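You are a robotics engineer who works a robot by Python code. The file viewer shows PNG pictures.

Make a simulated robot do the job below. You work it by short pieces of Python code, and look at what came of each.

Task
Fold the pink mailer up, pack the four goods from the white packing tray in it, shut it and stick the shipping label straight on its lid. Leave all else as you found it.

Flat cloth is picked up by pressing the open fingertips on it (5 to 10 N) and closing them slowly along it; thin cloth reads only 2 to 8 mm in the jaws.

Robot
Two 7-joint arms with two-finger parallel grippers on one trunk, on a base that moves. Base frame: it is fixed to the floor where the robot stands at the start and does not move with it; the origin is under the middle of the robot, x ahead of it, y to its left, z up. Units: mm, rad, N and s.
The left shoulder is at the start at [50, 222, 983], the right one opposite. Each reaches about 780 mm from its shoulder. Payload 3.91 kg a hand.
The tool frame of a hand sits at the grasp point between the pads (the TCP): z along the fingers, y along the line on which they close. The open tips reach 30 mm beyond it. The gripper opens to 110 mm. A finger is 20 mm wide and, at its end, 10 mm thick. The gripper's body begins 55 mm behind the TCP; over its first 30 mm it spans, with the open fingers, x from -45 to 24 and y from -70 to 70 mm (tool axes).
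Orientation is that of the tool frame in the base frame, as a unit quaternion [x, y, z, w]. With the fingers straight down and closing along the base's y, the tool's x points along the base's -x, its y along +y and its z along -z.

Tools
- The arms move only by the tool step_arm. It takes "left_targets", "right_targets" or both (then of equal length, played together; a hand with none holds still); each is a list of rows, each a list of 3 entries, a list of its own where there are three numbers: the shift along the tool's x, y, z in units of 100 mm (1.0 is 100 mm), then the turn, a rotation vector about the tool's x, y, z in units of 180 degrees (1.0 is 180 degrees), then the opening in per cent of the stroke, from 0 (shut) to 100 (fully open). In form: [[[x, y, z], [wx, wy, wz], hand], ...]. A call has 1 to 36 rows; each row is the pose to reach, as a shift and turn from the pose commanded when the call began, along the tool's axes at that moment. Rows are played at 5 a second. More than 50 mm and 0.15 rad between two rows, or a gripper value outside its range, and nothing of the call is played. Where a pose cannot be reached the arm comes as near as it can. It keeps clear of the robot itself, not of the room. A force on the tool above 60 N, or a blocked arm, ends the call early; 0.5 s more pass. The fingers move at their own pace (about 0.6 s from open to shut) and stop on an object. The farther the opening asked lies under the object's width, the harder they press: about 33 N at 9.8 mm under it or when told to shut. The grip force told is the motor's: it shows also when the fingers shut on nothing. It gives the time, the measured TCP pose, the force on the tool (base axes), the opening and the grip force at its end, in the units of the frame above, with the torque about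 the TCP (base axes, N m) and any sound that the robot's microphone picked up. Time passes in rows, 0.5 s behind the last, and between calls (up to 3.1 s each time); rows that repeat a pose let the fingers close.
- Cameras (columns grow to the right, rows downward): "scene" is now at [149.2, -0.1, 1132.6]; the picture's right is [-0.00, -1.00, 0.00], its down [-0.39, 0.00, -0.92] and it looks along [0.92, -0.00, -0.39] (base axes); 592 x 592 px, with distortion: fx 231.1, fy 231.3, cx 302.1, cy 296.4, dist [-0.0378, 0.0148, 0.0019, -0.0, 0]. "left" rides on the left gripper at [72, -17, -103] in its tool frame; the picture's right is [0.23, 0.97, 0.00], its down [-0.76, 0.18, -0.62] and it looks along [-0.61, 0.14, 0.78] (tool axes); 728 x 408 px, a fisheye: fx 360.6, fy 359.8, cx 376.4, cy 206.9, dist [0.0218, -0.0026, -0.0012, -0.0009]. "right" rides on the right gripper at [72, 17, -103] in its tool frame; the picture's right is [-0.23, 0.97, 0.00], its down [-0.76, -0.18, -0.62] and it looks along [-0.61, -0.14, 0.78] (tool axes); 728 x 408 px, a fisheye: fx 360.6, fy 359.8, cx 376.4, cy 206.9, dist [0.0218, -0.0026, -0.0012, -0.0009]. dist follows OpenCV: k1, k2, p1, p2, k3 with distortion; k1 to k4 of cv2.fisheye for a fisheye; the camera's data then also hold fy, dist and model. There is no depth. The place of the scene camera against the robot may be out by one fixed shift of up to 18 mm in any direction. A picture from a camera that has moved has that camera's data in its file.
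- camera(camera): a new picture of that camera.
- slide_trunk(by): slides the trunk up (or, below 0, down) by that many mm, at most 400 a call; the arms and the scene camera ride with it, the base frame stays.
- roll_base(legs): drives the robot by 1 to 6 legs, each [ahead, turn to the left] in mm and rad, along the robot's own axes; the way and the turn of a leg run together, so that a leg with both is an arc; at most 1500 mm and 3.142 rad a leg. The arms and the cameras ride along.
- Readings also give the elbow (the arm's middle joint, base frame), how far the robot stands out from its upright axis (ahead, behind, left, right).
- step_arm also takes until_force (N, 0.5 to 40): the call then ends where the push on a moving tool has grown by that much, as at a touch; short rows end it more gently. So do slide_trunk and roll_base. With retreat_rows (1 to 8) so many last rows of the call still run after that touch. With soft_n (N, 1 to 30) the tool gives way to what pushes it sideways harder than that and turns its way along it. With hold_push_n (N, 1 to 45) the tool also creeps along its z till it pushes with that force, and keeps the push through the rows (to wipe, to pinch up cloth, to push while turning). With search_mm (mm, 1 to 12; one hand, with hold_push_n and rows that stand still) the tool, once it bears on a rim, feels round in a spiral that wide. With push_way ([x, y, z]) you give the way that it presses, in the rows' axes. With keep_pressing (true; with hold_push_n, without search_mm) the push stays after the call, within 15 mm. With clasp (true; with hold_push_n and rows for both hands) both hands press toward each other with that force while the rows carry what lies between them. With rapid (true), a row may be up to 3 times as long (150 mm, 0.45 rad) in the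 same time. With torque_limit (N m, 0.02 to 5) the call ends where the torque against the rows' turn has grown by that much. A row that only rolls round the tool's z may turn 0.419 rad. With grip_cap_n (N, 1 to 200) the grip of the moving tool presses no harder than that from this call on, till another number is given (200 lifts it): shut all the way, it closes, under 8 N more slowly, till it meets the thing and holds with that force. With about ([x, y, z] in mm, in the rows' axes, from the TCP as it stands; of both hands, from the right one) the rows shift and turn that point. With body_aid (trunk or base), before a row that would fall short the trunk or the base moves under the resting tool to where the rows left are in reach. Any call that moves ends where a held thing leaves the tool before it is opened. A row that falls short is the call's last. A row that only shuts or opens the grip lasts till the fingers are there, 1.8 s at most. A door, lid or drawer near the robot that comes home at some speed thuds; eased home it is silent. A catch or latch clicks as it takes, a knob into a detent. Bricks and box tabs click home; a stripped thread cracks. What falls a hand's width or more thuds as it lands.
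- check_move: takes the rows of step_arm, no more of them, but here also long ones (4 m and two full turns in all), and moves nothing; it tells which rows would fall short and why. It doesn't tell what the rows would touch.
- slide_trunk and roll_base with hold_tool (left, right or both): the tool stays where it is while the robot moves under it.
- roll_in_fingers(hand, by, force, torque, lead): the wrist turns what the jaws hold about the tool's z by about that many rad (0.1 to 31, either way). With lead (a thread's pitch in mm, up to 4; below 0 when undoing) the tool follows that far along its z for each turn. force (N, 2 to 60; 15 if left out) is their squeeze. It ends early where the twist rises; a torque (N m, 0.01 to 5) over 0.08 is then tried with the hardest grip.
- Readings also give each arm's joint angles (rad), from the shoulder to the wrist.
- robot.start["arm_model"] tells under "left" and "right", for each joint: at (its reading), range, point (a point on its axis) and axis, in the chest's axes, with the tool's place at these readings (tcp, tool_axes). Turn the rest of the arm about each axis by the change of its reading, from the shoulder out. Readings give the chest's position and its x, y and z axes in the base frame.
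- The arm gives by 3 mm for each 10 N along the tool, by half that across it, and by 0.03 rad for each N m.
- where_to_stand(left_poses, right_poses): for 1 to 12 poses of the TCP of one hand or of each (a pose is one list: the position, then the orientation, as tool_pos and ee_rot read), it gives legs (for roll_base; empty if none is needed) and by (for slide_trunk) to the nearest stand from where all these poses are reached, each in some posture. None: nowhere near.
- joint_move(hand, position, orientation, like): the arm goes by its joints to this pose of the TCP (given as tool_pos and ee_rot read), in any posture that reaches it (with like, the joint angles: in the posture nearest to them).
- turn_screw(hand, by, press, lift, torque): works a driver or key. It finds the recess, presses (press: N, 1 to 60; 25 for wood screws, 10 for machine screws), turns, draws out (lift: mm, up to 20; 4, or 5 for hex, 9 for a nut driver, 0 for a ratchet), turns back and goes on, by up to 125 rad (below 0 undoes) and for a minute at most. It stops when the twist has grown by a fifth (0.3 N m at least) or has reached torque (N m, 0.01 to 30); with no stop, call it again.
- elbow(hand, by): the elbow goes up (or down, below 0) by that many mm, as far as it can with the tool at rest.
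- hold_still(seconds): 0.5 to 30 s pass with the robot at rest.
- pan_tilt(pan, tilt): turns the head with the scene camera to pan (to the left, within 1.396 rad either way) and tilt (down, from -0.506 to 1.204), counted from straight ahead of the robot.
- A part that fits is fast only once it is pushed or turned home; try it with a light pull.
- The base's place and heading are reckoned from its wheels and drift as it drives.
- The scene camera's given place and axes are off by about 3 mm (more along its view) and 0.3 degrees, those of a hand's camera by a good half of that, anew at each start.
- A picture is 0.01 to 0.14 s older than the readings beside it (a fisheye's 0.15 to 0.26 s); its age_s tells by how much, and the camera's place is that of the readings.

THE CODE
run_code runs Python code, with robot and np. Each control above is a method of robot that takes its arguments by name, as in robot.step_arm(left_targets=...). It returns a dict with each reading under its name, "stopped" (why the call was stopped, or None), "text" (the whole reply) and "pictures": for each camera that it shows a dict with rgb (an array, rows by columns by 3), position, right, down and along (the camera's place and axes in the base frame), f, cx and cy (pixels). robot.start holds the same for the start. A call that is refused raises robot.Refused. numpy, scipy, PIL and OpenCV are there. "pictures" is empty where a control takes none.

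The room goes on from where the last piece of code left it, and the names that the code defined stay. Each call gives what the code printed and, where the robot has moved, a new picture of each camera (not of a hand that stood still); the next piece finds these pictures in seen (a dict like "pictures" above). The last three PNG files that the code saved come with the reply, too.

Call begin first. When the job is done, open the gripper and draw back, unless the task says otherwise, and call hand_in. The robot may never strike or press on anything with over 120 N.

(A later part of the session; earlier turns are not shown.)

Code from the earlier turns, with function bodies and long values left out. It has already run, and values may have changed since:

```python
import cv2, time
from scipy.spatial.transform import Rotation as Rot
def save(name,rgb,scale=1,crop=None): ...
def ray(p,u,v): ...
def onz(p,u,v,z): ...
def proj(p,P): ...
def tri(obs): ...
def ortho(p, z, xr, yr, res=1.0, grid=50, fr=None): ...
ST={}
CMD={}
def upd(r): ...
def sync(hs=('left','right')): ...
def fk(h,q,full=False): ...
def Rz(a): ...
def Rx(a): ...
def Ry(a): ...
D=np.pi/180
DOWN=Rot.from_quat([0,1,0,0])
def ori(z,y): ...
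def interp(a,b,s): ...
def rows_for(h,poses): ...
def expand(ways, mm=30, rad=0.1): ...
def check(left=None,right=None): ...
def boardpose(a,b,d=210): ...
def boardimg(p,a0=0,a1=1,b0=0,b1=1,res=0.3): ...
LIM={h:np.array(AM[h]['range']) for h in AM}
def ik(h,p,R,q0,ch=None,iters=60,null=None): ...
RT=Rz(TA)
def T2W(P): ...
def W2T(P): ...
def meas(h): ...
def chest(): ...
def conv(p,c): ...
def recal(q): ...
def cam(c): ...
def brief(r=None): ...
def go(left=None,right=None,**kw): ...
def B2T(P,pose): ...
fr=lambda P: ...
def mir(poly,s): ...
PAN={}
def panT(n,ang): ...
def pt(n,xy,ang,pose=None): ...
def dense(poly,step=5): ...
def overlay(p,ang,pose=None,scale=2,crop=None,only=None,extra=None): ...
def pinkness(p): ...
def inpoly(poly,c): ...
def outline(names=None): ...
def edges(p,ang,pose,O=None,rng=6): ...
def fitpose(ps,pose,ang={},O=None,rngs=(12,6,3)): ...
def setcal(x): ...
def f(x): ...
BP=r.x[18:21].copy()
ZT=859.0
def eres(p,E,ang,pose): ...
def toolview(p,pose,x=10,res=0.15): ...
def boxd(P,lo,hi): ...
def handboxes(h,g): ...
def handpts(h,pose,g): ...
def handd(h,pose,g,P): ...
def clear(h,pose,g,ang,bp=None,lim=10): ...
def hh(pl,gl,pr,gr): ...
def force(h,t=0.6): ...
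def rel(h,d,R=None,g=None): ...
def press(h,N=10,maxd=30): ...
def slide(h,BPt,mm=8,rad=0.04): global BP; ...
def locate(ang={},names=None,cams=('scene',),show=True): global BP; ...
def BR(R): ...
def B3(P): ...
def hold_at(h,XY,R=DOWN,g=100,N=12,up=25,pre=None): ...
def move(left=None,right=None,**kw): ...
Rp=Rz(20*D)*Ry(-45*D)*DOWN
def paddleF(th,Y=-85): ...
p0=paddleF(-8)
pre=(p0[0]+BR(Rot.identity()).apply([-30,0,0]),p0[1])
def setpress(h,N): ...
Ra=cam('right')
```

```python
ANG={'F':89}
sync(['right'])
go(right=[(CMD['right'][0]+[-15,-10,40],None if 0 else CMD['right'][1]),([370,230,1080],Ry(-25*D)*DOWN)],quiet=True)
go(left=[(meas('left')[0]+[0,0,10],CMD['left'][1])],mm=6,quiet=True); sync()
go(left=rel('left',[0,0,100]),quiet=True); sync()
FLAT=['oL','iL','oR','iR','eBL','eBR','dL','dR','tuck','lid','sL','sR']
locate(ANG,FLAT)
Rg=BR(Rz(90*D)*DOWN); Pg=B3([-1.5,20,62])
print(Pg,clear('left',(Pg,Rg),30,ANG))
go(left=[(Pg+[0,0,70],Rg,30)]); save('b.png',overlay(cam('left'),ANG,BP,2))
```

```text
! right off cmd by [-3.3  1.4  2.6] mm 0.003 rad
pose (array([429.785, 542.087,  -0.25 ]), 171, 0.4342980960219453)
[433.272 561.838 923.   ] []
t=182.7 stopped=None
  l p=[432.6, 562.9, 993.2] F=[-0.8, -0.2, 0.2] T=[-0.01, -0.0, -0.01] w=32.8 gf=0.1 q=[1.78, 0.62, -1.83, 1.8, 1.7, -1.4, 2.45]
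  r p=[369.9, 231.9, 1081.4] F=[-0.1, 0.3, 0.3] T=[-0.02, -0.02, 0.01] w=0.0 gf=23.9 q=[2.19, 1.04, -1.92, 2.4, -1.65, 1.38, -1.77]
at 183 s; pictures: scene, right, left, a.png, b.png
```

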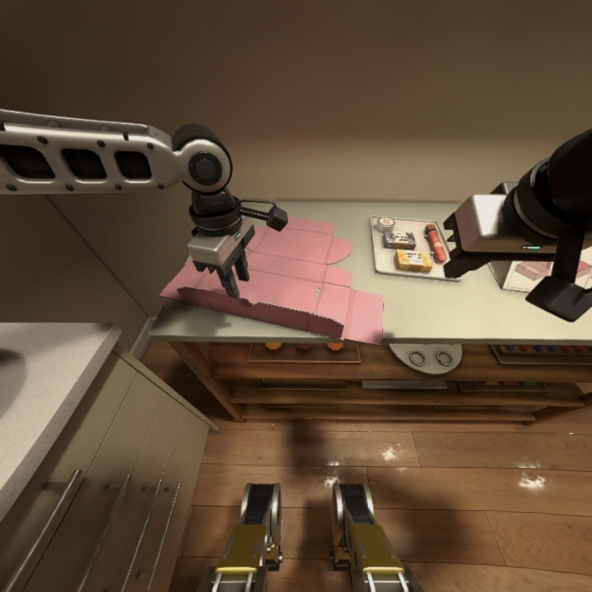

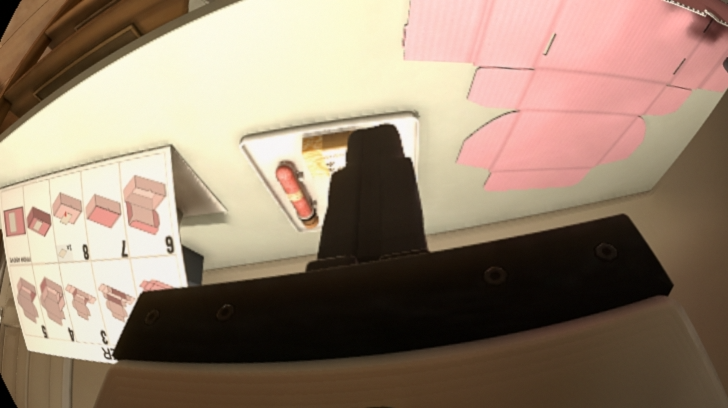

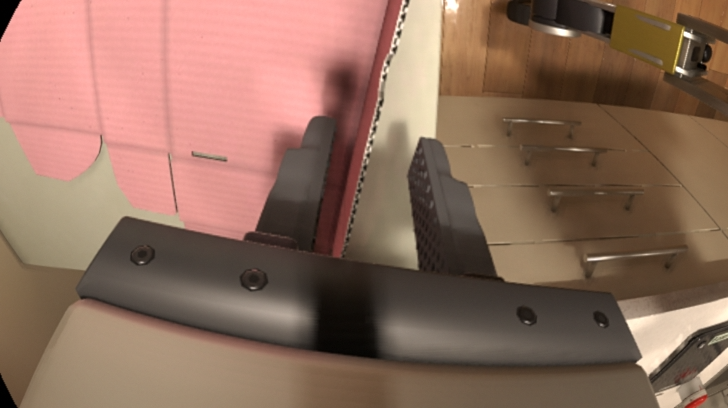

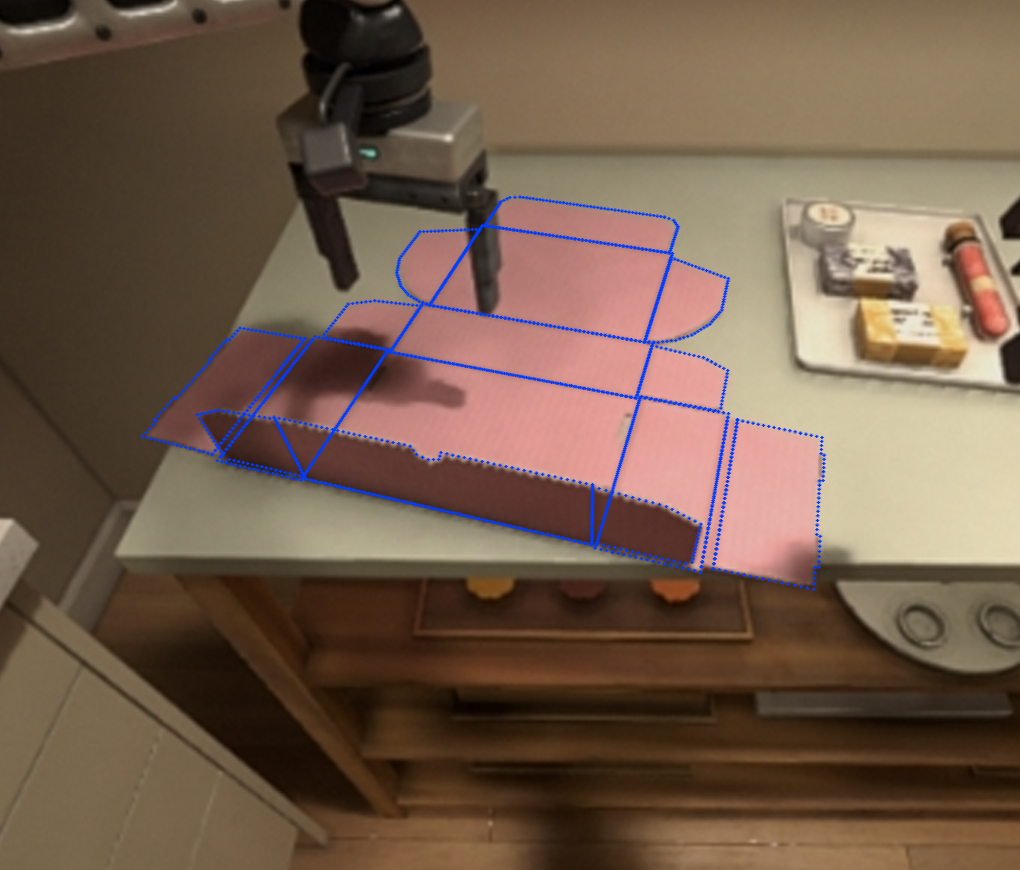

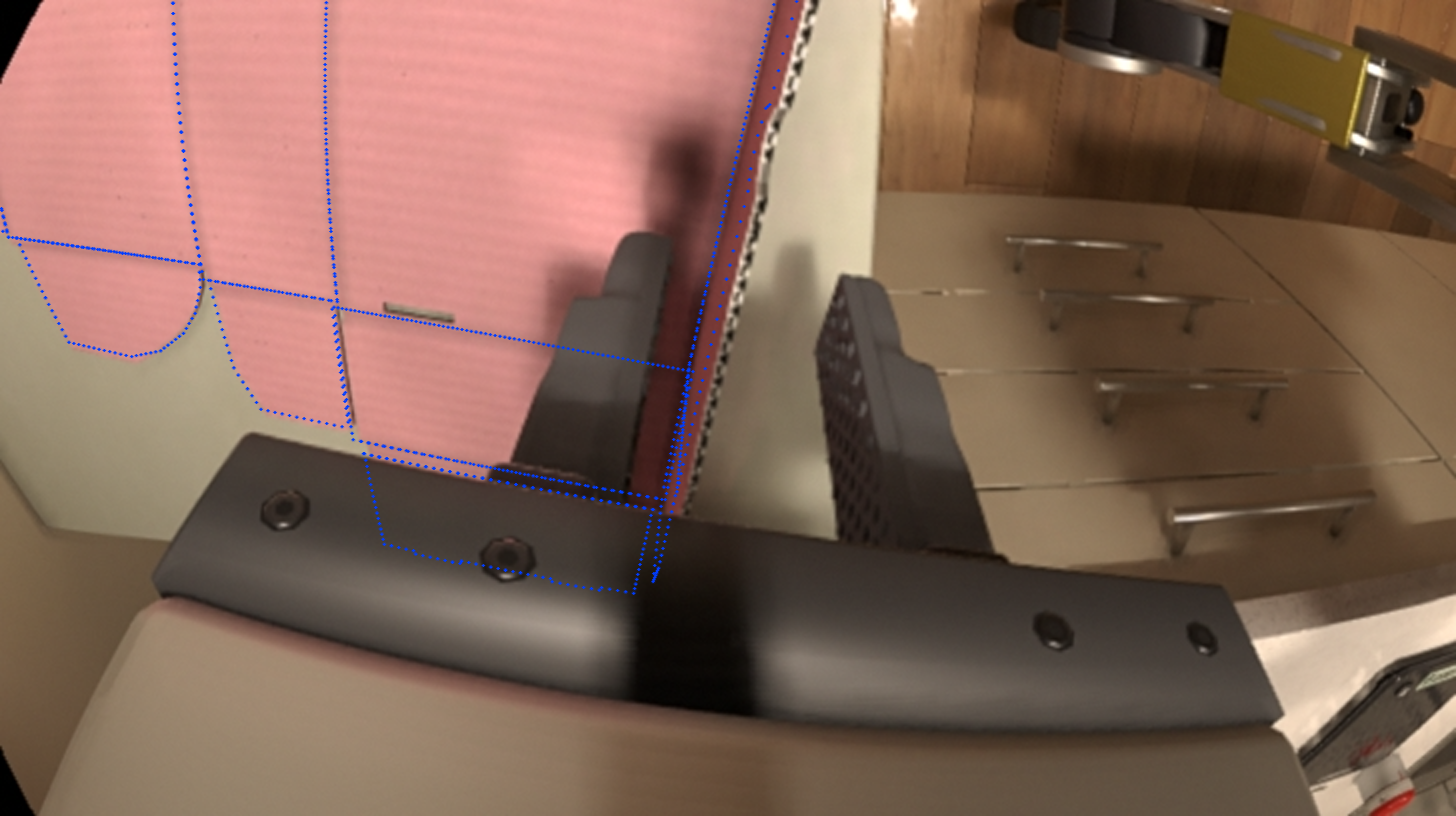

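```python
TRAY=np.array([(585,254),(875,217),(845,-5),(556,35)],np.float32)
def traydist(bp,ang):
    P=np.vstack([pt(n,dense(PAN[n][3],10),ang,bp) for n in PAN]); P=P[P[:,2]<ZT+60]
    return min(-cv2.pointPolygonTest(TRAY,(float(a),float(b)),True) for a,b,_ in P), P[:,0].max(), (P[P[:,0]<395,1].max() if (P[:,0]<395).any() else 0)
def carry(h,path,mm=12,rad=0.06,dz=0):
    global BP
    p0,R0=CMD[h]; pl=Rz(-BP[2]).apply(p0-[BP[0],BP[1],0]); w=[]; a=BP.copy(); worst=[1e9,0,0]
    for b in path:
        b=np.array(b,float); n=int(abs(b[2]-a[2])/0.15)+1
        for s in np.linspace(0,1,n+1)[1:]:
            c=a+(b-a)*s; w.append((B2T(pl,c)+[0,0,dz],Rz(c[2]-BP[2])*R0,None)); d=traydist(c,ANG); worst=[min(worst[0],d[0]),max(worst[1],d[1]),max(worst[2],d[2])]
        a=b
    print('tray clearance, max u, max v near counter',np.round(worst))
    assert worst[0]>8 and worst[1]<965 and worst[2]<810
    go(**{h:w},mm=mm,rad=rad); BP=a
sync(['left']); Pg=B3([-3.5,20,62])
go(left=[(Pg,Rg,30)],mm=15,quiet=True)
go(left=[(Pg,Rg,0)]*3,grip_cap_n=18)
carry('left',[(445,640,-0.5),(470,705,-1.1),(465,710,-np.pi/2)],dz=1)
locate(ANG,FLAT);
```

```text
t=186.4 stopped=None
  l p=[431.5, 561.0, 922.2] F=[0.5, -0.8, -0.5] T=[-0.02, -0.0, 0.03] w=2.6 gf=17.5 q=[1.66, 0.59, -1.91, 1.77, 1.59, -1.28, 2.46]
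  r p=[369.9, 231.8, 1081.4] F=[-0.4, 0.8, 0.1] T=[-0.01, -0.01, -0.01] w=0.0 gf=24.2 q=[2.19, 1.04, -1.92, 2.4, -1.65, 1.38, -1.77]
tray clearance, max u, max v near counter [ 28. 870. 712.]
t=192.5 stopped=None
  l p=[484.3, 713.0, 924.3] F=[0.0, -0.2, 0.4] T=[0.03, 0.07, 0.04] w=2.6 gf=16.7 q=[1.66, 0.85, -1.91, 1.54, 1.63, -1.3, 0.65]
  r p=[370.0, 231.8, 1081.4] F=[-0.6, 0.5, -0.2] T=[-0.04, -0.02, 0.0] w=0.0 gf=23.7 q=[2.2, 1.04, -1.92, 2.4, -1.64, 1.39, -1.78]
pose (array([466.988, 713.702,  -1.577]), 137, 0.6284288505605831)
at 192 s; pictures: scene, left, a.png
```

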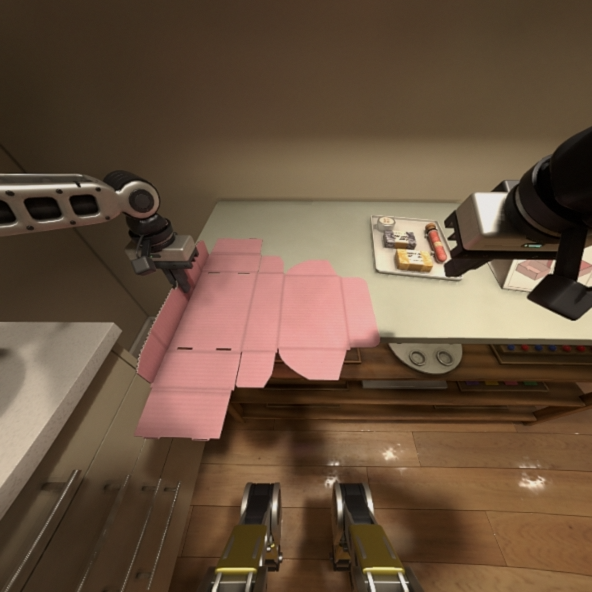

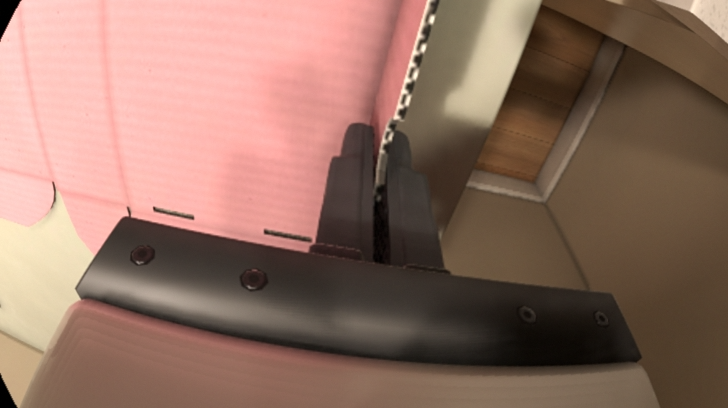

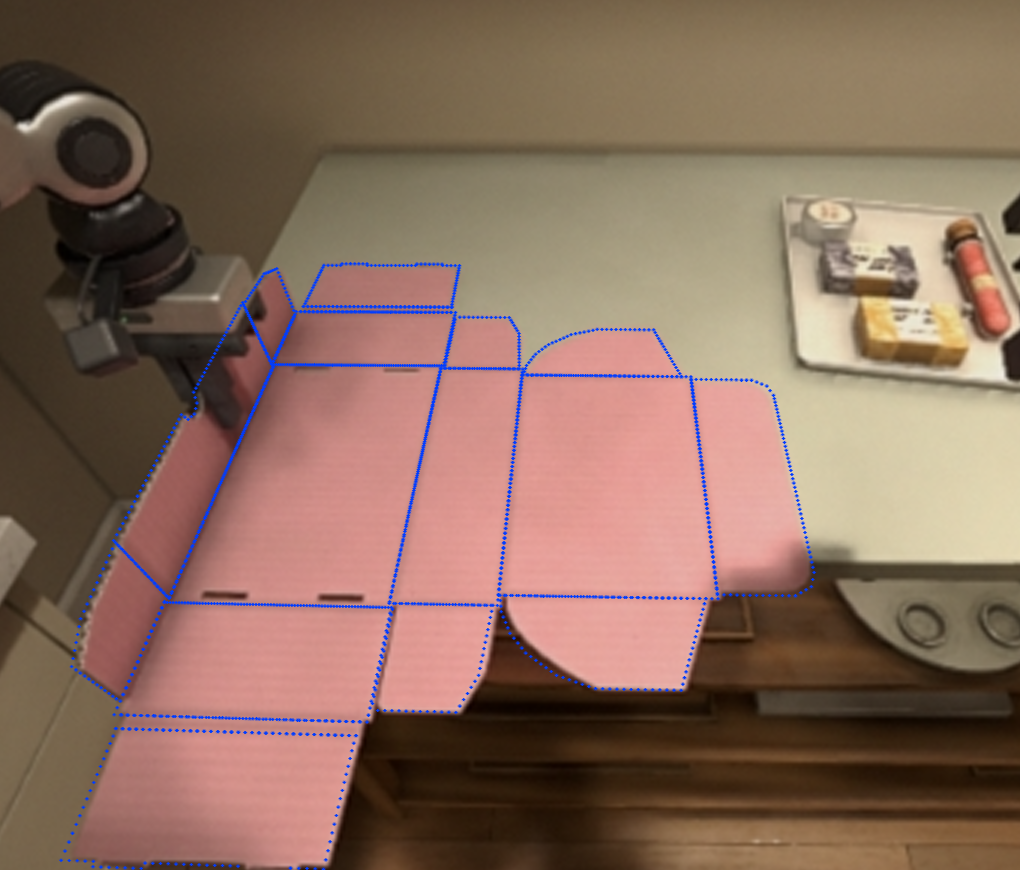

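```python
def holdpose(X,Y,tilt,yaw=0,dz=0):
    R=Rz(yaw*D)*Ry(-tilt*D)*DOWN; c=np.array([8*np.sign(tilt),0,30.]) 
    return B3(np.array([X,Y,1.5+dz])-R.apply(c)),BR(R)
for X,t in [(65,22),(70,25),(60,18)]:
    hp=holdpose(X,15,t); print(X,t,hp[0],[clear('left',hp,90,{'F':87,'B':b,'lid':l},lim=25) for b,l in((124,-19),(124,-10))])
dvec=np.array([-0.2,0.85,-0.48]); Rq=ori(dvec,[-1,0,0]); print(Rq.as_matrix())
def paddleB(th,psi=None,X=305):
    if psi is None: psi=-min(19,max(0,th*0.6))
    a={'B':th,'lid':psi}; C=pt('lid',[X,-108,-3.],a)
    R,_=panT('lid',a); n=BR(Rot.identity()).apply(R[:,2]); Rw=BR(Rq)
    cs=np.array([[x,y,30.] for x in(-10,10) for y in(-10,10)]); sup=(Rw.apply(cs)@n).max()-Rw.apply([0,0,30.])@n
    return C-n*sup-Rw.apply([0,0,30.]),Rw
hp=holdpose(65,15,22)
for th in (0,20,45,70,90,110,124):
    ps=paddleB(th); print(th,ps[0],clear('right',ps,0,{'F':87,'B':th,'lid':-min(19,th*0.6),'dR':28 if th<60 else 10},lim=15),hh(hp,90,ps,0).round())
```

```text
65 22 [481.632 652.436 893.312] [['base/tip+:2', 'F/body:20', 'lid/body:15', 'dL/body:25', 'table:3'], ['base/tip+:2', 'F/body:20', 'lid/wrist:4', 'tuck/wrist:2', 'dL/body:21', 'table:3']]
70 25 [481.613 649.044 893.07 ] [['base/tip+:2', 'F/body:20', 'lid/body:15', 'dL/body:25', 'table:3'], ['base/tip+:2', 'F/body:20', 'lid/body:7', 'tuck/wrist:9', 'dL/body:21', 'table:3']]
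60 18 [481.649 655.278 893.504] [['base/tip-:1', 'F/body:21', 'lid/body:13', 'tuck/wrist:19', 'dL/body:24', 'table:3'], ['base/tip-:1', 'F/body:21', 'lid/wrist:-4', 'tuck/wrist:-11', 'dL/body:20', 'table:3']]
[[ 0.    -0.98  -0.201]
 [-0.492 -0.175  0.853]
 [-0.871  0.099 -0.482]]
0 [331.594 403.461 862.757] ['lid/tip-:3', 'dR/f+:1'] 208.0
20 [331.612 406.644 897.867] ['lid/tip+:3', 'dR/f+:2'] 204.0
45 [331.724 425.946 948.853] ['lid/tip+:3', 'dR/tip+:3'] 198.0
70 [331.974 468.982 998.208] ['lid/tip+:3', 'dR/f+:0'] 159.0
90 [ 332.257  517.684 1022.374] ['lid/tip+:3', 'dR/tip+:3'] 122.0
110 [ 332.578  572.977 1027.962] ['lid/tip+:3', 'dR/tip+:3'] 81.0
124 [ 332.781  608.009 1020.701] ['lid/tip+:7', 'dR/tip+:5'] 57.0
at 192 s; pictures: none, as the robot has not moved
```

```python
go(left=rel('left',[0,0,-1],g=25)*2,quiet=True,grip_cap_n=200)
go(left=rel('left',[0,0,70]),quiet=True); sync()
ANG['F']=87
locate(ANG,FLAT,show=False)
hp=holdpose(66,15,27); print(clear('left',hp,90,{'F':87,'B':124,'lid':-15},lim=25))
go(left=[(hp[0]+[0,0,110],hp[1],90),(hp[0]+[0,0,8],hp[1],90)],quiet=True); sync(['left'])
press('left',12); setpress('left',28)
p0=paddleB(0); low=(p0[0]+[0,0,-42],p0[1]); side=(low[0]+[-5,-95,0],p0[1]); top=(side[0]+[10,-30,110],p0[1])
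for nm,ps in(('low',low),('side',side),('top',top)): print(nm,ps[0],clear('right',ps,0,ANG,lim=15))
print(check(right=[top,side,low]+[paddleB(t) for t in(0,30,60,90,124)]))
```

```text
pose (array([467.031, 714.19 ,  -1.578]), 135, 0.6799272096415269)
['base/tip+:1', 'F/body:13', 'lid/body:19', 'table:3']
t=200.2 stopped=stopped in row 5 (left hand): the force on the tool changed by as much as was asked; the commanded pose now lies on the row's line, as far along as the tool got
  l p=[480.1, 654.9, 894.8] F=[0.0, 0.3, 0.1] T=[-0.01, -0.02, 0.0] w=99.2 gf=0.1 q=[1.37, 0.9, -1.68, 1.47, 1.92, -1.08, -1.18]
  r p=[369.5, 232.1, 1080.7] F=[-0.2, -0.6, -0.8] T=[0.01, -0.03, -0.01] w=0.0 gf=24.2 q=[2.18, 1.04, -1.92, 2.41, -1.66, 1.38, -1.77]
press left z 894.5 F [-3.688  2.247 11.5  ] T [-0.003  0.122 -0.04 ]
  ! left off cmd by [ 0.6  0.3 12.4] mm 0.008 rad
  ! left off cmd by [ 0.6  0.3 13.4] mm 0.009 rad
press left z 893.2 F [-6.346  3.368 26.8  ] T [-0.029  0.31  -0.05 ]
low [331.084 404.191 820.757] ['dR/body:3']
side [326.084 309.191 820.757] []
top [336.084 279.191 930.757] []
CHECK: right hand would fall short: row 1, 2, 3, 4, 5, 6, 7 (row 1: joint 4 at its end (1 is at the shoulder); short by 135.0 mm and 0.541 rad; another posture of the arm reaches the last pose; with body_aid the robot looks for a place from which the rows are in reach)
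False
at 207 s; pictures: scene, left
```

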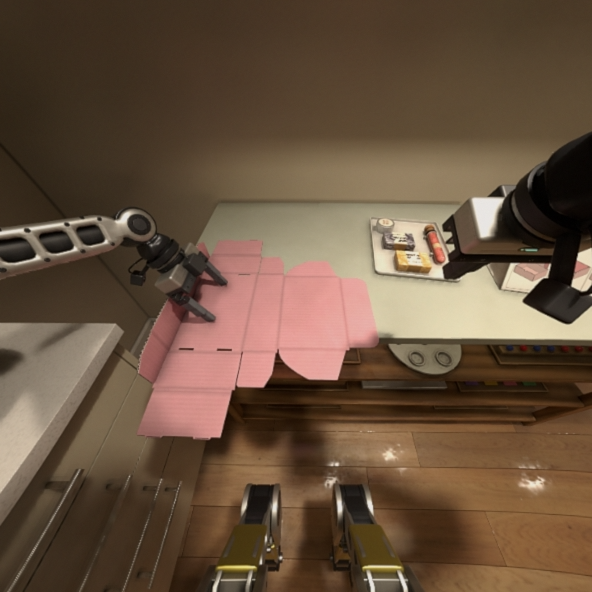

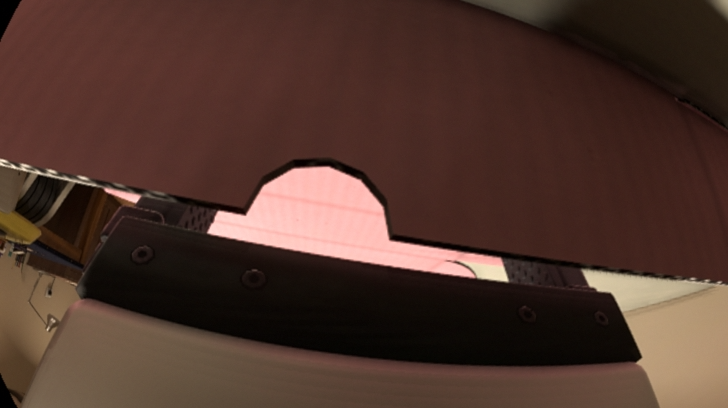

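```python
def wd(h,ps):
    c,C=chest(); sh=c+C@np.array([50,222*(1 if h=='left' else -1),0]); w=ps[0]-ps[1].apply([0,0,190]); return np.round(w),round(np.linalg.norm(w-sh))
low=(p0[0]+[-8,0,-44],p0[1]); side=(low[0]+[0,-95,0],p0[1])
Rm=Ry(-25*D)*DOWN
w=[([400,250,960],Rm),([335,270,930],Rm),([325,290,850],Ry(-45*D)*DOWN),side,low]
sync(['right'])
for ps in w: print(wd('right',(np.array(ps[0],float),ps[1])),clear('right',(np.array(ps[0],float),ps[1]),0,ANG,lim=15))
print(check(right=w+[paddleB(t) for t in(0,30,60,90,124)]))
for t in(0,30,60,90,124): print(wd('right',paddleB(t)))
```

```text
(array([ 320.,  250., 1132.]), 277) []
(array([ 255.,  270., 1102.]), 228) []
(array([191., 290., 984.]), 257) []
(array([161., 272., 910.]), 302) []
(array([161., 367., 910.]), 336) ['dR/body:9']
CHECK: right hand would fall short: row 3, 4, 5, 6 (row 3: joint 3, 5 at its end (1 is at the shoulder); short by 15.0 mm and 0.07 rad; another posture of the arm reaches the last pose; with body_aid the robot looks for a place from which the rows are in reach)
False
(array([169., 367., 954.]), 304)
(array([ 169.,  376., 1006.]), 273)
(array([ 169.,  413., 1072.]), 263)
(array([ 170.,  482., 1114.]), 308)
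(array([ 170.,  572., 1112.]), 392)
at 207 s; pictures: scene
```

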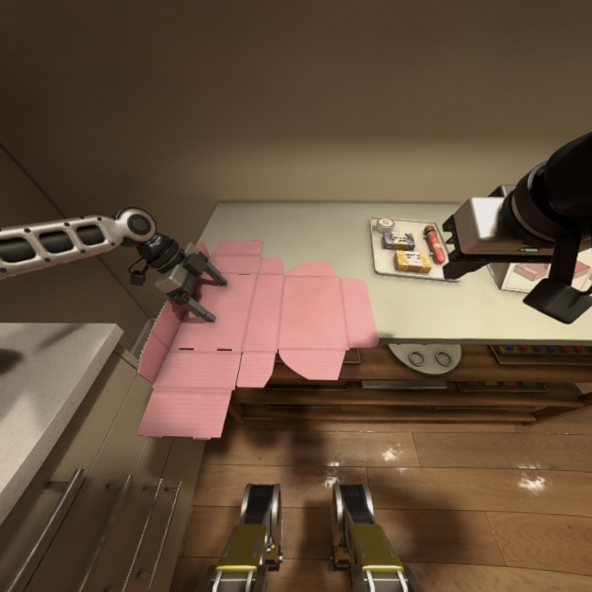

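```python
def swivel(h,ps,ch=None,step=10):
    # analytic-ish scan: all postures for a pose
    c,C=ch if ch is not None else chest(); s=1 if h=='left' else -1
    p=C.T@(np.array(ps[0],float)-c); R=C.T@ps[1].as_matrix(); w=p-R[:,2]*190; sh=np.array([50,222.2*s,0]); d=np.linalg.norm(w-sh)
    z=np.zeros(7); _,R0,pts0,ax0=fk(h,z,True)
    q4s=np.linspace(0.035,2.513,300); 
    if h not in W4:
        W4[h]=np.array([pts0[3]+Rot.from_rotvec(ax0[3]*a).apply(pts0[5]-pts0[3])-sh for a in q4s])
    ds=np.linalg.norm(W4[h],axis=1); k0=int(np.argmax(ds))
    if d>ds.max() or d<ds[-1]: return []
    q4=np.interp(-d,-ds[k0:],q4s[k0:]); R4=Rot.from_rotvec(ax0[3]*q4); w0=pts0[3]+R4.apply(pts0[5]-pts0[3])-sh
    n=(w-sh)/d; A=Rot.align_vectors([n],[w0/np.linalg.norm(w0)])[0]; out=[]
    sg=np.round(ax0).sum(1)
    for a in np.arange(0,360,step):
        Rs=Rot.from_rotvec(n*a*D)*A; e=Rs.as_euler('YXZ'); el=c+C@(sh+Rs.apply(pts0[3]-sh))
        Rw=(Rs*R4).inv()*Rot.from_matrix(R@R0.T); f=Rw.as_euler('ZYZ')
        wr=lambda x:(x+np.pi)%(2*np.pi)-np.pi
        for e_ in (e,np.array([wr(e[0]+np.pi),wr(np.pi-e[1]),wr(e[2]+np.pi)])):
            for f_ in (f,np.array([wr(f[0]+np.pi),-f[1],wr(f[2]+np.pi)])):
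                q=np.r_[e_*sg[:3],q4,f_*sg[4:]]; m=np.minimum(q-LIM[h][:,0],LIM[h][:,1]-q)
                if m.min()>0: out.append((q,m.min(),el))
    return out
W4={}
import warnings; warnings.filterwarnings('ignore')
def scan(h,ps,ch=None,step=15):
    for q,m,el in sorted(swivel(h,ps,ch,step),key=lambda o:(np.sign(o[0][5]),o[2][2])): print('   ',np.round(q,2),'m%.2f'%m,np.round(el))
o=swivel('right',meas('right')); print(len(o),np.abs(fk('right',o[0][0])[0]-fk('right',ST['right_joint angles'])[0]))
for ps in (side,paddleB(0),paddleB(60),paddleB(124)): print(ps[0]); scan('right',ps)
```

```text
22 [0.758 0.521 1.657]
[323.084 309.191 818.757]
    [-0.52  0.39 -0.51  2.2  -0.61 -0.64  0.88] m0.32 [-69.  99. 933.]
    [-0.62  0.18 -0.36  2.2  -0.4  -0.53  0.5 ] m0.32 [-102.  155.  933.]
    [-0.37  0.58 -0.71  2.2  -0.71 -0.79  1.16] m0.32 [-23.  52. 939.]
    [ 2.77  2.56  2.43  2.2  -0.71 -0.79  1.16] m0.00 [-23.  52. 939.]
    [-0.69 -0.04 -0.23  2.2  -0.09 -0.47  0.02] m0.32 [-121.  218.  941.]
    [-0.15  0.73 -0.97  2.2  -0.75 -0.95  1.39] m0.32 [ 31.  18. 953.]
    [-0.72 -0.26 -0.11  2.2   0.26 -0.49 -0.5 ] m0.14 [-124.  282.  955.]
    [ 0.14  0.83 -1.3   2.2  -0.74 -1.11  1.6 ] m0.32 [ 91.  -1. 972.]
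    [ 0.48  0.85 -1.69  2.2  -0.7  -1.26  1.79] m0.32 [152.  -3. 996.]
    [ 0.8   0.78 -2.05  2.2  -0.63 -1.41  1.98] m0.32 [ 210.   11. 1022.]
    [ 1.05  0.65 -2.34  2.2  -0.54 -1.54  2.18] m0.23 [ 262.   41. 1050.]
    [ 1.23  0.47 -2.55  2.2  -0.42 -1.65  2.39] m0.01 [ 303.   84. 1077.]
    [-0.52  0.39 -0.51  2.2   2.54  0.64 -2.26] m0.32 [-69.  99. 933.]
    [-0.62  0.18 -0.36  2.2   2.74  0.53 -2.64] m0.12 [-102.  155.  933.]
    [-0.37  0.58 -0.71  2.2   2.43  0.79 -1.98] m0.32 [-23.  52. 939.]
    [ 2.77  2.56  2.43  2.2   2.43  0.79 -1.98] m0.00 [-23.  52. 939.]
    [-0.15  0.73 -0.97  2.2   2.39  0.95 -1.75] m0.32 [ 31.  18. 953.]
    [ 0.14  0.83 -1.3   2.2   2.4   1.11 -1.54] m0.32 [ 91.  -1. 972.]
    [ 0.48  0.85 -1.69  2.2   2.44  1.26 -1.35] m0.32 [152.  -3. 996.]
    [ 0.8   0.78 -2.05  2.2   2.51  1.41 -1.16] m0.32 [ 210.   11. 1022.]
    [ 1.05  0.65 -2.34  2.2   2.6   1.54 -0.96] m0.23 [ 262.   41. 1050.]
    [ 1.23  0.47 -2.55  2.2   2.72  1.65 -0.75] m0.01 [ 303.   84. 1077.]
[331.084 404.191 862.757]
    [-0.28  0.22 -0.84  2.19 -0.74 -0.98  0.87] m0.33 [-16. 152. 898.]
    [-0.09  0.36 -1.02  2.19 -0.72 -1.14  1.07] m0.33 [ 38. 115. 900.]
    [-0.44  0.06 -0.69  2.19 -0.71 -0.83  0.65] m0.33 [-61. 199. 908.]
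    [ 0.13  0.46 -1.24  2.19 -0.68 -1.29  1.26] m0.33 [ 98.  91. 912.]
    [-0.58 -0.13 -0.56  2.19 -0.63 -0.68  0.38] m0.27 [-94. 251. 928.]
    [ 0.39  0.51 -1.48  2.19 -0.6  -1.43  1.46] m0.33 [158.  79. 935.]
    [-0.69 -0.33 -0.46  2.19 -0.45 -0.55  0.02] m0.07 [-114.  307.  957.]
    [ 0.65  0.5  -1.74  2.19 -0.5  -1.56  1.66] m0.33 [215.  83. 967.]
    [ 0.89  0.43 -1.98  2.19 -0.38 -1.66  1.87] m0.33 [ 266.  100. 1005.]
    [ 1.11  0.32 -2.18  2.19 -0.24 -1.73  2.1 ] m0.28 [ 306.  130. 1046.]
    [ 1.29  0.17 -2.35  2.19 -0.08 -1.77  2.33] m0.21 [ 333.  172. 1089.]
    [ 1.44  0.   -2.5   2.19  0.08 -1.77  2.57] m0.07 [ 345.  221. 1131.]
    [-0.28  0.22 -0.84  2.19  2.4   0.98 -2.27] m0.33 [-16. 152. 898.]
    [-0.09  0.36 -1.02  2.19  2.42  1.14 -2.07] m0.33 [ 38. 115. 900.]
    [-0.44  0.06 -0.69  2.19  2.43  0.83 -2.5 ] m0.33 [-61. 199. 908.]
    [ 0.13  0.46 -1.24  2.19  2.47  1.29 -1.88] m0.33 [ 98.  91. 912.]
    [-0.58 -0.13 -0.56  2.19  2.51  0.68 -2.77] m0.24 [-94. 251. 928.]
    [ 0.39  0.51 -1.48  2.19  2.54  1.43 -1.68] m0.32 [158.  79. 935.]
    [ 0.65  0.5  -1.74  2.19  2.64  1.56 -1.48] m0.22 [215.  83. 967.]
    [ 0.89  0.43 -1.98  2.19  2.76  1.66 -1.27] m0.10 [ 266.  100. 1005.]
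[331.43  449.76  980.506]
    [ 0.03  0.03 -1.06  2.35 -0.69 -1.51  0.71] m0.17 [ 72. 214. 886.]
    [-0.17 -0.1  -0.96  2.35 -0.76 -1.35  0.53] m0.17 [ 14. 250. 891.]
    [ 0.25  0.13 -1.19  2.35 -0.6  -1.66  0.91] m0.17 [133. 186. 898.]
    [-0.36 -0.24 -0.88  2.35 -0.8  -1.18  0.35] m0.16 [-37. 290. 912.]
    [ 0.48  0.2  -1.34  2.35 -0.47 -1.79  1.12] m0.17 [193. 166. 924.]
    [-0.55 -0.4  -0.83  2.35 -0.8  -1.    0.15] m0.00 [-78. 332. 947.]
    [ 0.72  0.24 -1.5   2.35 -0.32 -1.88  1.36] m0.13 [248. 157. 964.]
    [ 0.96  0.24 -1.67  2.35 -0.14 -1.94  1.61] m0.07 [ 293.  159. 1015.]
    [ 1.2   0.19 -1.83  2.35  0.05 -1.95  1.87] m0.06 [ 327.  171. 1074.]
    [ 1.43  0.12 -1.98  2.35  0.24 -1.91  2.13] m0.10 [ 346.  194. 1136.]
    [ 1.64  0.01 -2.1   2.35  0.4  -1.83  2.37] m0.17 [ 349.  225. 1197.]
    [ 1.84 -0.12 -2.2   2.35  0.54 -1.72  2.59] m0.17 [ 336.  262. 1252.]
    [ 2.03 -0.27 -2.27  2.35  0.65 -1.58  2.8 ] m0.13 [ 309.  303. 1300.]
    [ 0.03  0.03 -1.06  2.35  2.45  1.51 -2.43] m0.17 [ 72. 214. 886.]
    [-0.17 -0.1  -0.96  2.35  2.38  1.35 -2.61] m0.17 [ 14. 250. 891.]
    [ 0.25  0.13 -1.19  2.35  2.55  1.66 -2.23] m0.17 [133. 186. 898.]
    [-0.36 -0.24 -0.88  2.35  2.34  1.18 -2.79] m0.16 [-37. 290. 912.]
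    [ 0.48  0.2  -1.34  2.35  2.67  1.79 -2.02] m0.17 [193. 166. 924.]
    [-0.55 -0.4  -0.83  2.35  2.34  1.   -2.99] m0.00 [-78. 332. 947.]
    [ 0.72  0.24 -1.5   2.35  2.83  1.88 -1.79] m0.04 [248. 157. 964.]
    [ 1.64  0.01 -2.1   2.35 -2.74  1.83 -0.77] m0.12 [ 349.  225. 1197.]
    [ 1.84 -0.12 -2.2   2.35 -2.6   1.72 -0.55] m0.17 [ 336.  262. 1252.]
    [ 2.03 -0.27 -2.27  2.35 -2.49  1.58 -0.34] m0.13 [ 309.  303. 1300.]
[ 332.636  608.737 1020.701]
    [ 0.53 -0.37 -1.34  1.81 -0.55 -1.8   1.07] m0.04 [192. 332. 953.]
    [ 0.75 -0.33 -1.43  1.81 -0.34 -1.89  1.27] m0.07 [239. 323. 984.]
    [ 0.96 -0.31 -1.53  1.81 -0.11 -1.94  1.48] m0.07 [ 278.  318. 1026.]
    [ 1.17 -0.31 -1.63  1.81  0.13 -1.93  1.71] m0.07 [ 305.  319. 1076.]
    [ 1.38 -0.33 -1.73  1.81  0.36 -1.88  1.92] m0.07 [ 319.  325. 1130.]
    [ 1.6  -0.37 -1.82  1.81  0.57 -1.79  2.12] m0.03 [ 320.  336. 1186.]
    [ 0.53 -0.37 -1.34  1.81  2.59  1.8  -2.07] m0.04 [192. 332. 953.]
    [ 0.75 -0.33 -1.43  1.81  2.8   1.89 -1.87] m0.06 [239. 323. 984.]
    [ 1.38 -0.33 -1.73  1.81 -2.78  1.88 -1.22] m0.07 [ 319.  325. 1130.]
    [ 1.6  -0.37 -1.82  1.81 -2.57  1.79 -1.02] m0.03 [ 320.  336. 1186.]
at 207 s; pictures: none, as the robot has not moved
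```

```python
def jmove(h,ps,like=None):
    kw={} if like is None else {'like':[float(x) for x in like]}
    r=upd(robot.joint_move(hand=h,position=T2W(ps[0]).tolist(),orientation=(RT*ps[1]).as_quat().tolist(),**kw)); sync([h]); brief(r); return r
tp=(np.array([440,330,1060.]),Rz(0.4)*Ry(-45*D)*DOWN)
scan('right',tp,step=20); print(ST['right_joint angles'])
```

```text
[ 0.55  0.14 -0.35  2.3   0.33 -1.95  0.24] m0.06 [223. 174. 942.]
    [ 0.69  0.42 -0.55  2.3   0.56 -1.81  0.55] m0.20 [243.  96. 982.]
    [ 0.92  0.67 -0.82  2.3   0.73 -1.62  0.81] m0.21 [ 257.   36. 1048.]
    [ 1.29  0.83 -1.23  2.3   0.85 -1.39  1.04] m0.21 [ 263.    1. 1131.]
    [ 1.76  0.86 -1.74  2.3   0.91 -1.14  1.25] m0.21 [ 261.   -4. 1221.]
    [ 2.18  0.74 -2.19  2.3   0.92 -0.88  1.49] m0.21 [ 251.   20. 1307.]
    [-0.96  2.4   0.95  2.3   0.92 -0.88  1.49] m0.16 [ 251.   20. 1307.]
    [ 2.45  0.52 -2.51  2.3   0.83 -0.63  1.79] m0.06 [ 234.   71. 1379.]
    [ 0.55  0.14 -0.35  2.3  -2.81  1.95 -2.9 ] m0.05 [223. 174. 942.]
    [ 0.69  0.42 -0.55  2.3  -2.58  1.81 -2.59] m0.20 [243.  96. 982.]
    [ 0.92  0.67 -0.82  2.3  -2.41  1.62 -2.33] m0.21 [ 257.   36. 1048.]
    [ 1.29  0.83 -1.23  2.3  -2.3   1.39 -2.1 ] m0.21 [ 263.    1. 1131.]
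    [ 1.76  0.86 -1.74  2.3  -2.23  1.14 -1.89] m0.21 [ 261.   -4. 1221.]
    [ 2.18  0.74 -2.19  2.3  -2.22  0.88 -1.66] m0.21 [ 251.   20. 1307.]
    [-0.96  2.4   0.95  2.3  -2.22  0.88 -1.66] m0.16 [ 251.   20. 1307.]
    [ 2.45  0.52 -2.51  2.3  -2.31  0.63 -1.35] m0.06 [ 234.   71. 1379.]
[2.18, 1.045, -1.923, 2.407, -1.66, 1.382, -1.768]
at 207 s; pictures: none, as the robot has not moved
```

```python
jmove('right',tp,[1.5,0.85,-1.5,2.3,0.88,-1.25,1.15])
w=[([400,300,980],tp[1]),([330,300,930],Rz(0.3)*Ry(-45*D)*DOWN),side,low]
for ps in w: print(wd('right',(np.array(ps[0],float),ps[1])),clear('right',(np.array(ps[0],float),ps[1]),0,ANG,lim=15))
print(check(right=w+[paddleB(t) for t in(0,30,60,90,124)]))
```

```text
t=210.5 stopped=None
  l p=[481.0, 655.0, 893.2] F=[-7.0, 3.1, 26.4] T=[-0.01, 0.33, -0.05] w=99.3 gf=0.1 q=[1.36, 0.9, -1.66, 1.46, 1.93, -1.09, -1.19]
  r p=[438.7, 329.0, 1060.0] F=[-0.5, -0.3, -0.2] T=[0.02, 0.01, -0.01] w=0.0 gf=24.3 q=[1.51, 0.87, -1.45, 2.31, 0.89, -1.27, 1.14]
(array([ 276.,  248., 1114.]), 239) []
(array([ 202.,  260., 1064.]), 198) []
(array([161., 272., 910.]), 300) []
(array([161., 367., 910.]), 334) ['dR/body:9']
CHECK: right hand would fall short: row 2, 3 (row 2: joint 4 at its end (1 is at the shoulder); short by 48.0 mm and 0.052 rad; another posture of the arm reaches the last pose; with body_aid the robot looks for a place from which the rows are in reach)
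False
at 210 s; pictures: scene, right
```

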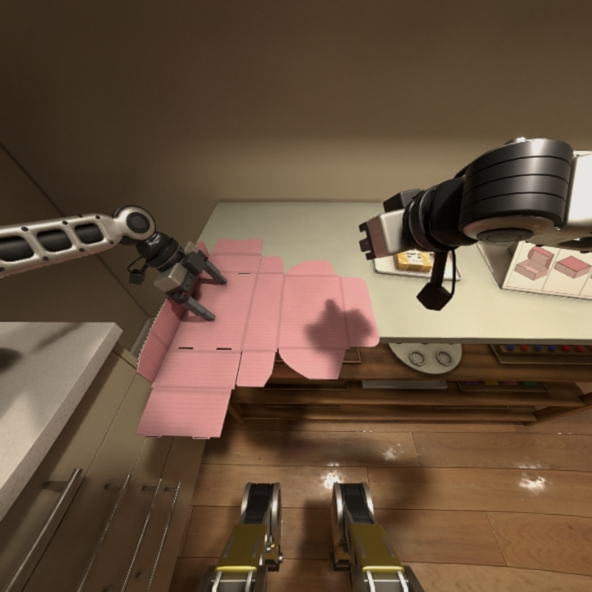

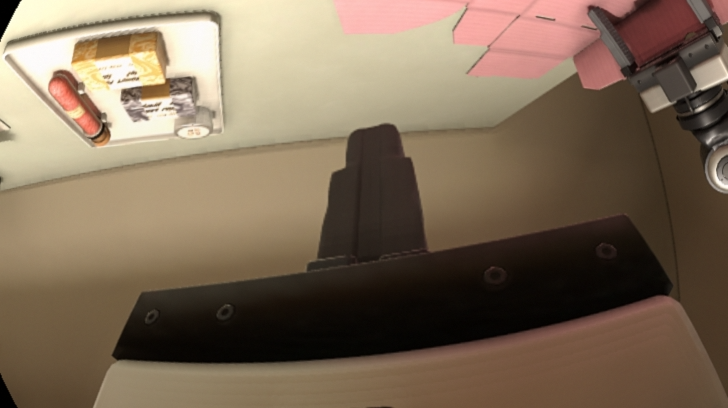

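```python
Rw=side[1]
w=[([440,310,980],tp[1]),([420,300,925],Rw),([338,305,893],Rw),side,low]
for ps in w: print(wd('right',(np.array(ps[0],float),ps[1])),clear('right',(np.array(ps[0],float),ps[1]),0,ANG,lim=15))
if check(right=w+[paddleB(t) for t in(0,30,60,90,124)]):
    move(right=w[:4],mm=20,quiet=True); sync(['right']); move(right=[low],mm=12)
    save('a.png',overlay(cam('right'),ANG,BP,2))
```

```text
(array([ 316.,  258., 1114.]), 279) []
(array([ 258.,  263., 1017.]), 270) []
(array([176., 268., 985.]), 241) ['tuck/tip-:8']
(array([161., 272., 910.]), 300) []
(array([161., 367., 910.]), 334) ['dR/body:9']
t=216.5 stopped=None
  l p=[481.2, 655.0, 893.2] F=[-6.0, 3.0, 26.2] T=[-0.05, 0.32, -0.04] w=99.3 gf=0.2 q=[1.36, 0.9, -1.66, 1.45, 1.93, -1.09, -1.2]
  r p=[324.6, 403.6, 818.8] F=[0.2, -0.1, 0.2] T=[0.02, 0.0, 0.01] w=0.0 gf=23.9 q=[0.58, 0.49, -1.77, 2.06, -0.59, -1.47, 1.74]
at 217 s; pictures: scene, right, a.png
```

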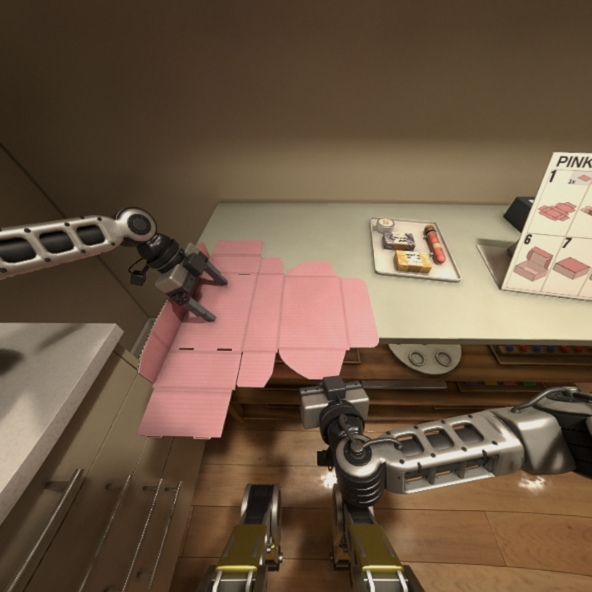

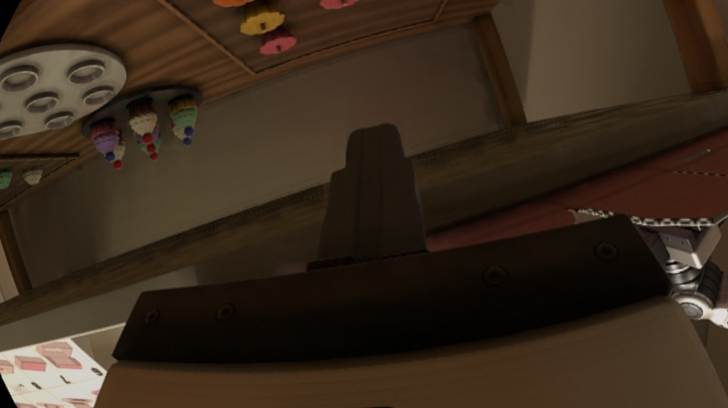

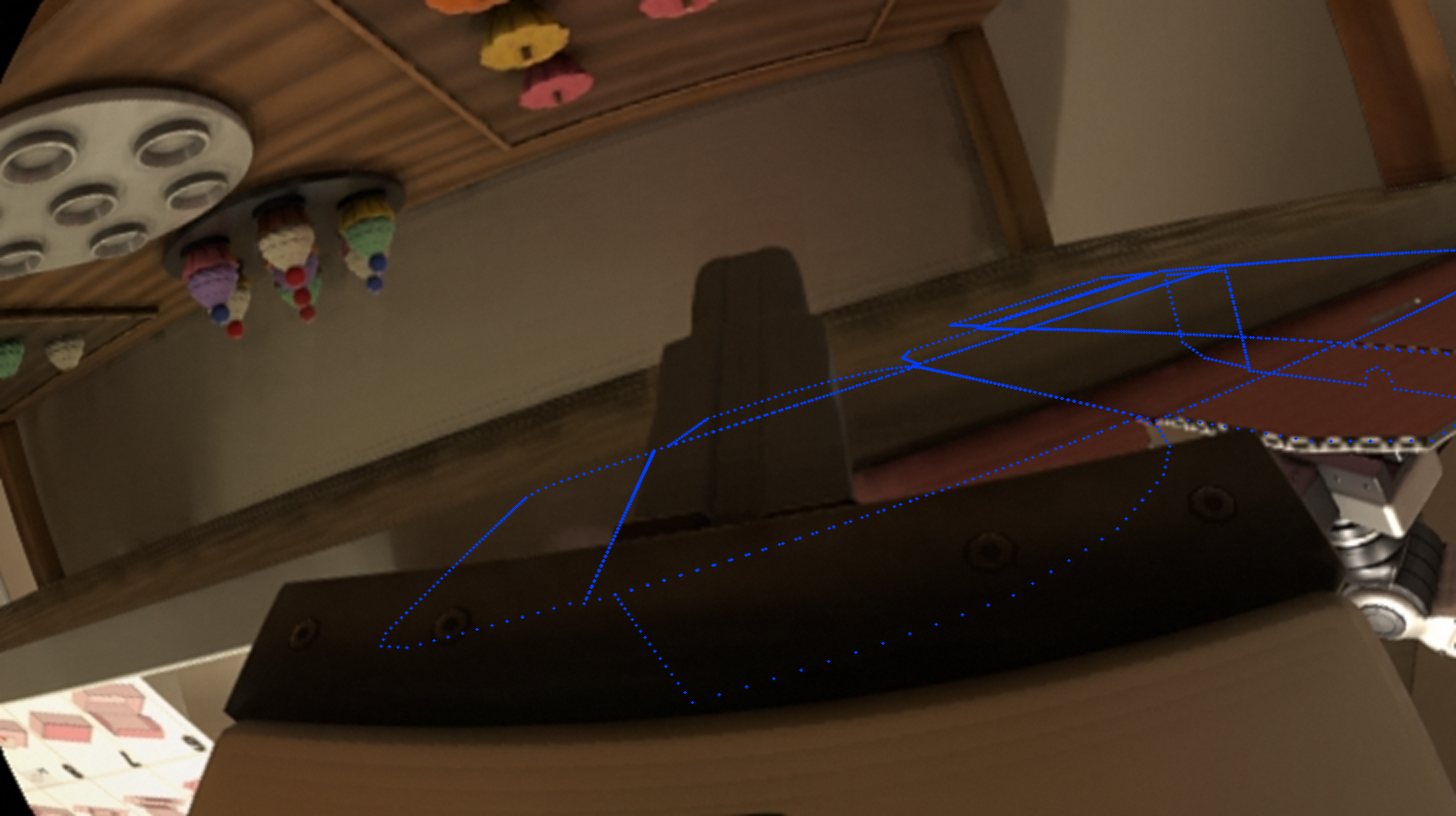

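```python
CR=(110,130,450,440)
for ths in ([0,10,20],[30,40,50],[60,75]):
    go(right=[paddleB(t) for t in ths],mm=8,quiet=True); print(ths[-1],force('right',1.0),W2T(ST['left_contact_force']))
a=dict(ANG,B=75,lid=-19,dR=10)
save('a.png',overlay(cam('scene'),a,BP,3,crop=CR)); save('b.png',overlay(cam('right'),a,BP,2))
```

```text
20 [ 0.6   -1.005 -1.4  ] [-6.218  2.17  26.7  ]
50 [ 0.09  -1.001 -2.2  ] [-4.708  2.256 25.8  ]
  ! right off cmd by [ 2.9 -2.2 -0.1] mm 0.005 rad
75 [-0.916 -1.601 -1.3  ] [-4.179  2.153 26.3  ]
at 227 s; pictures: scene, right, a.png, b.png
```

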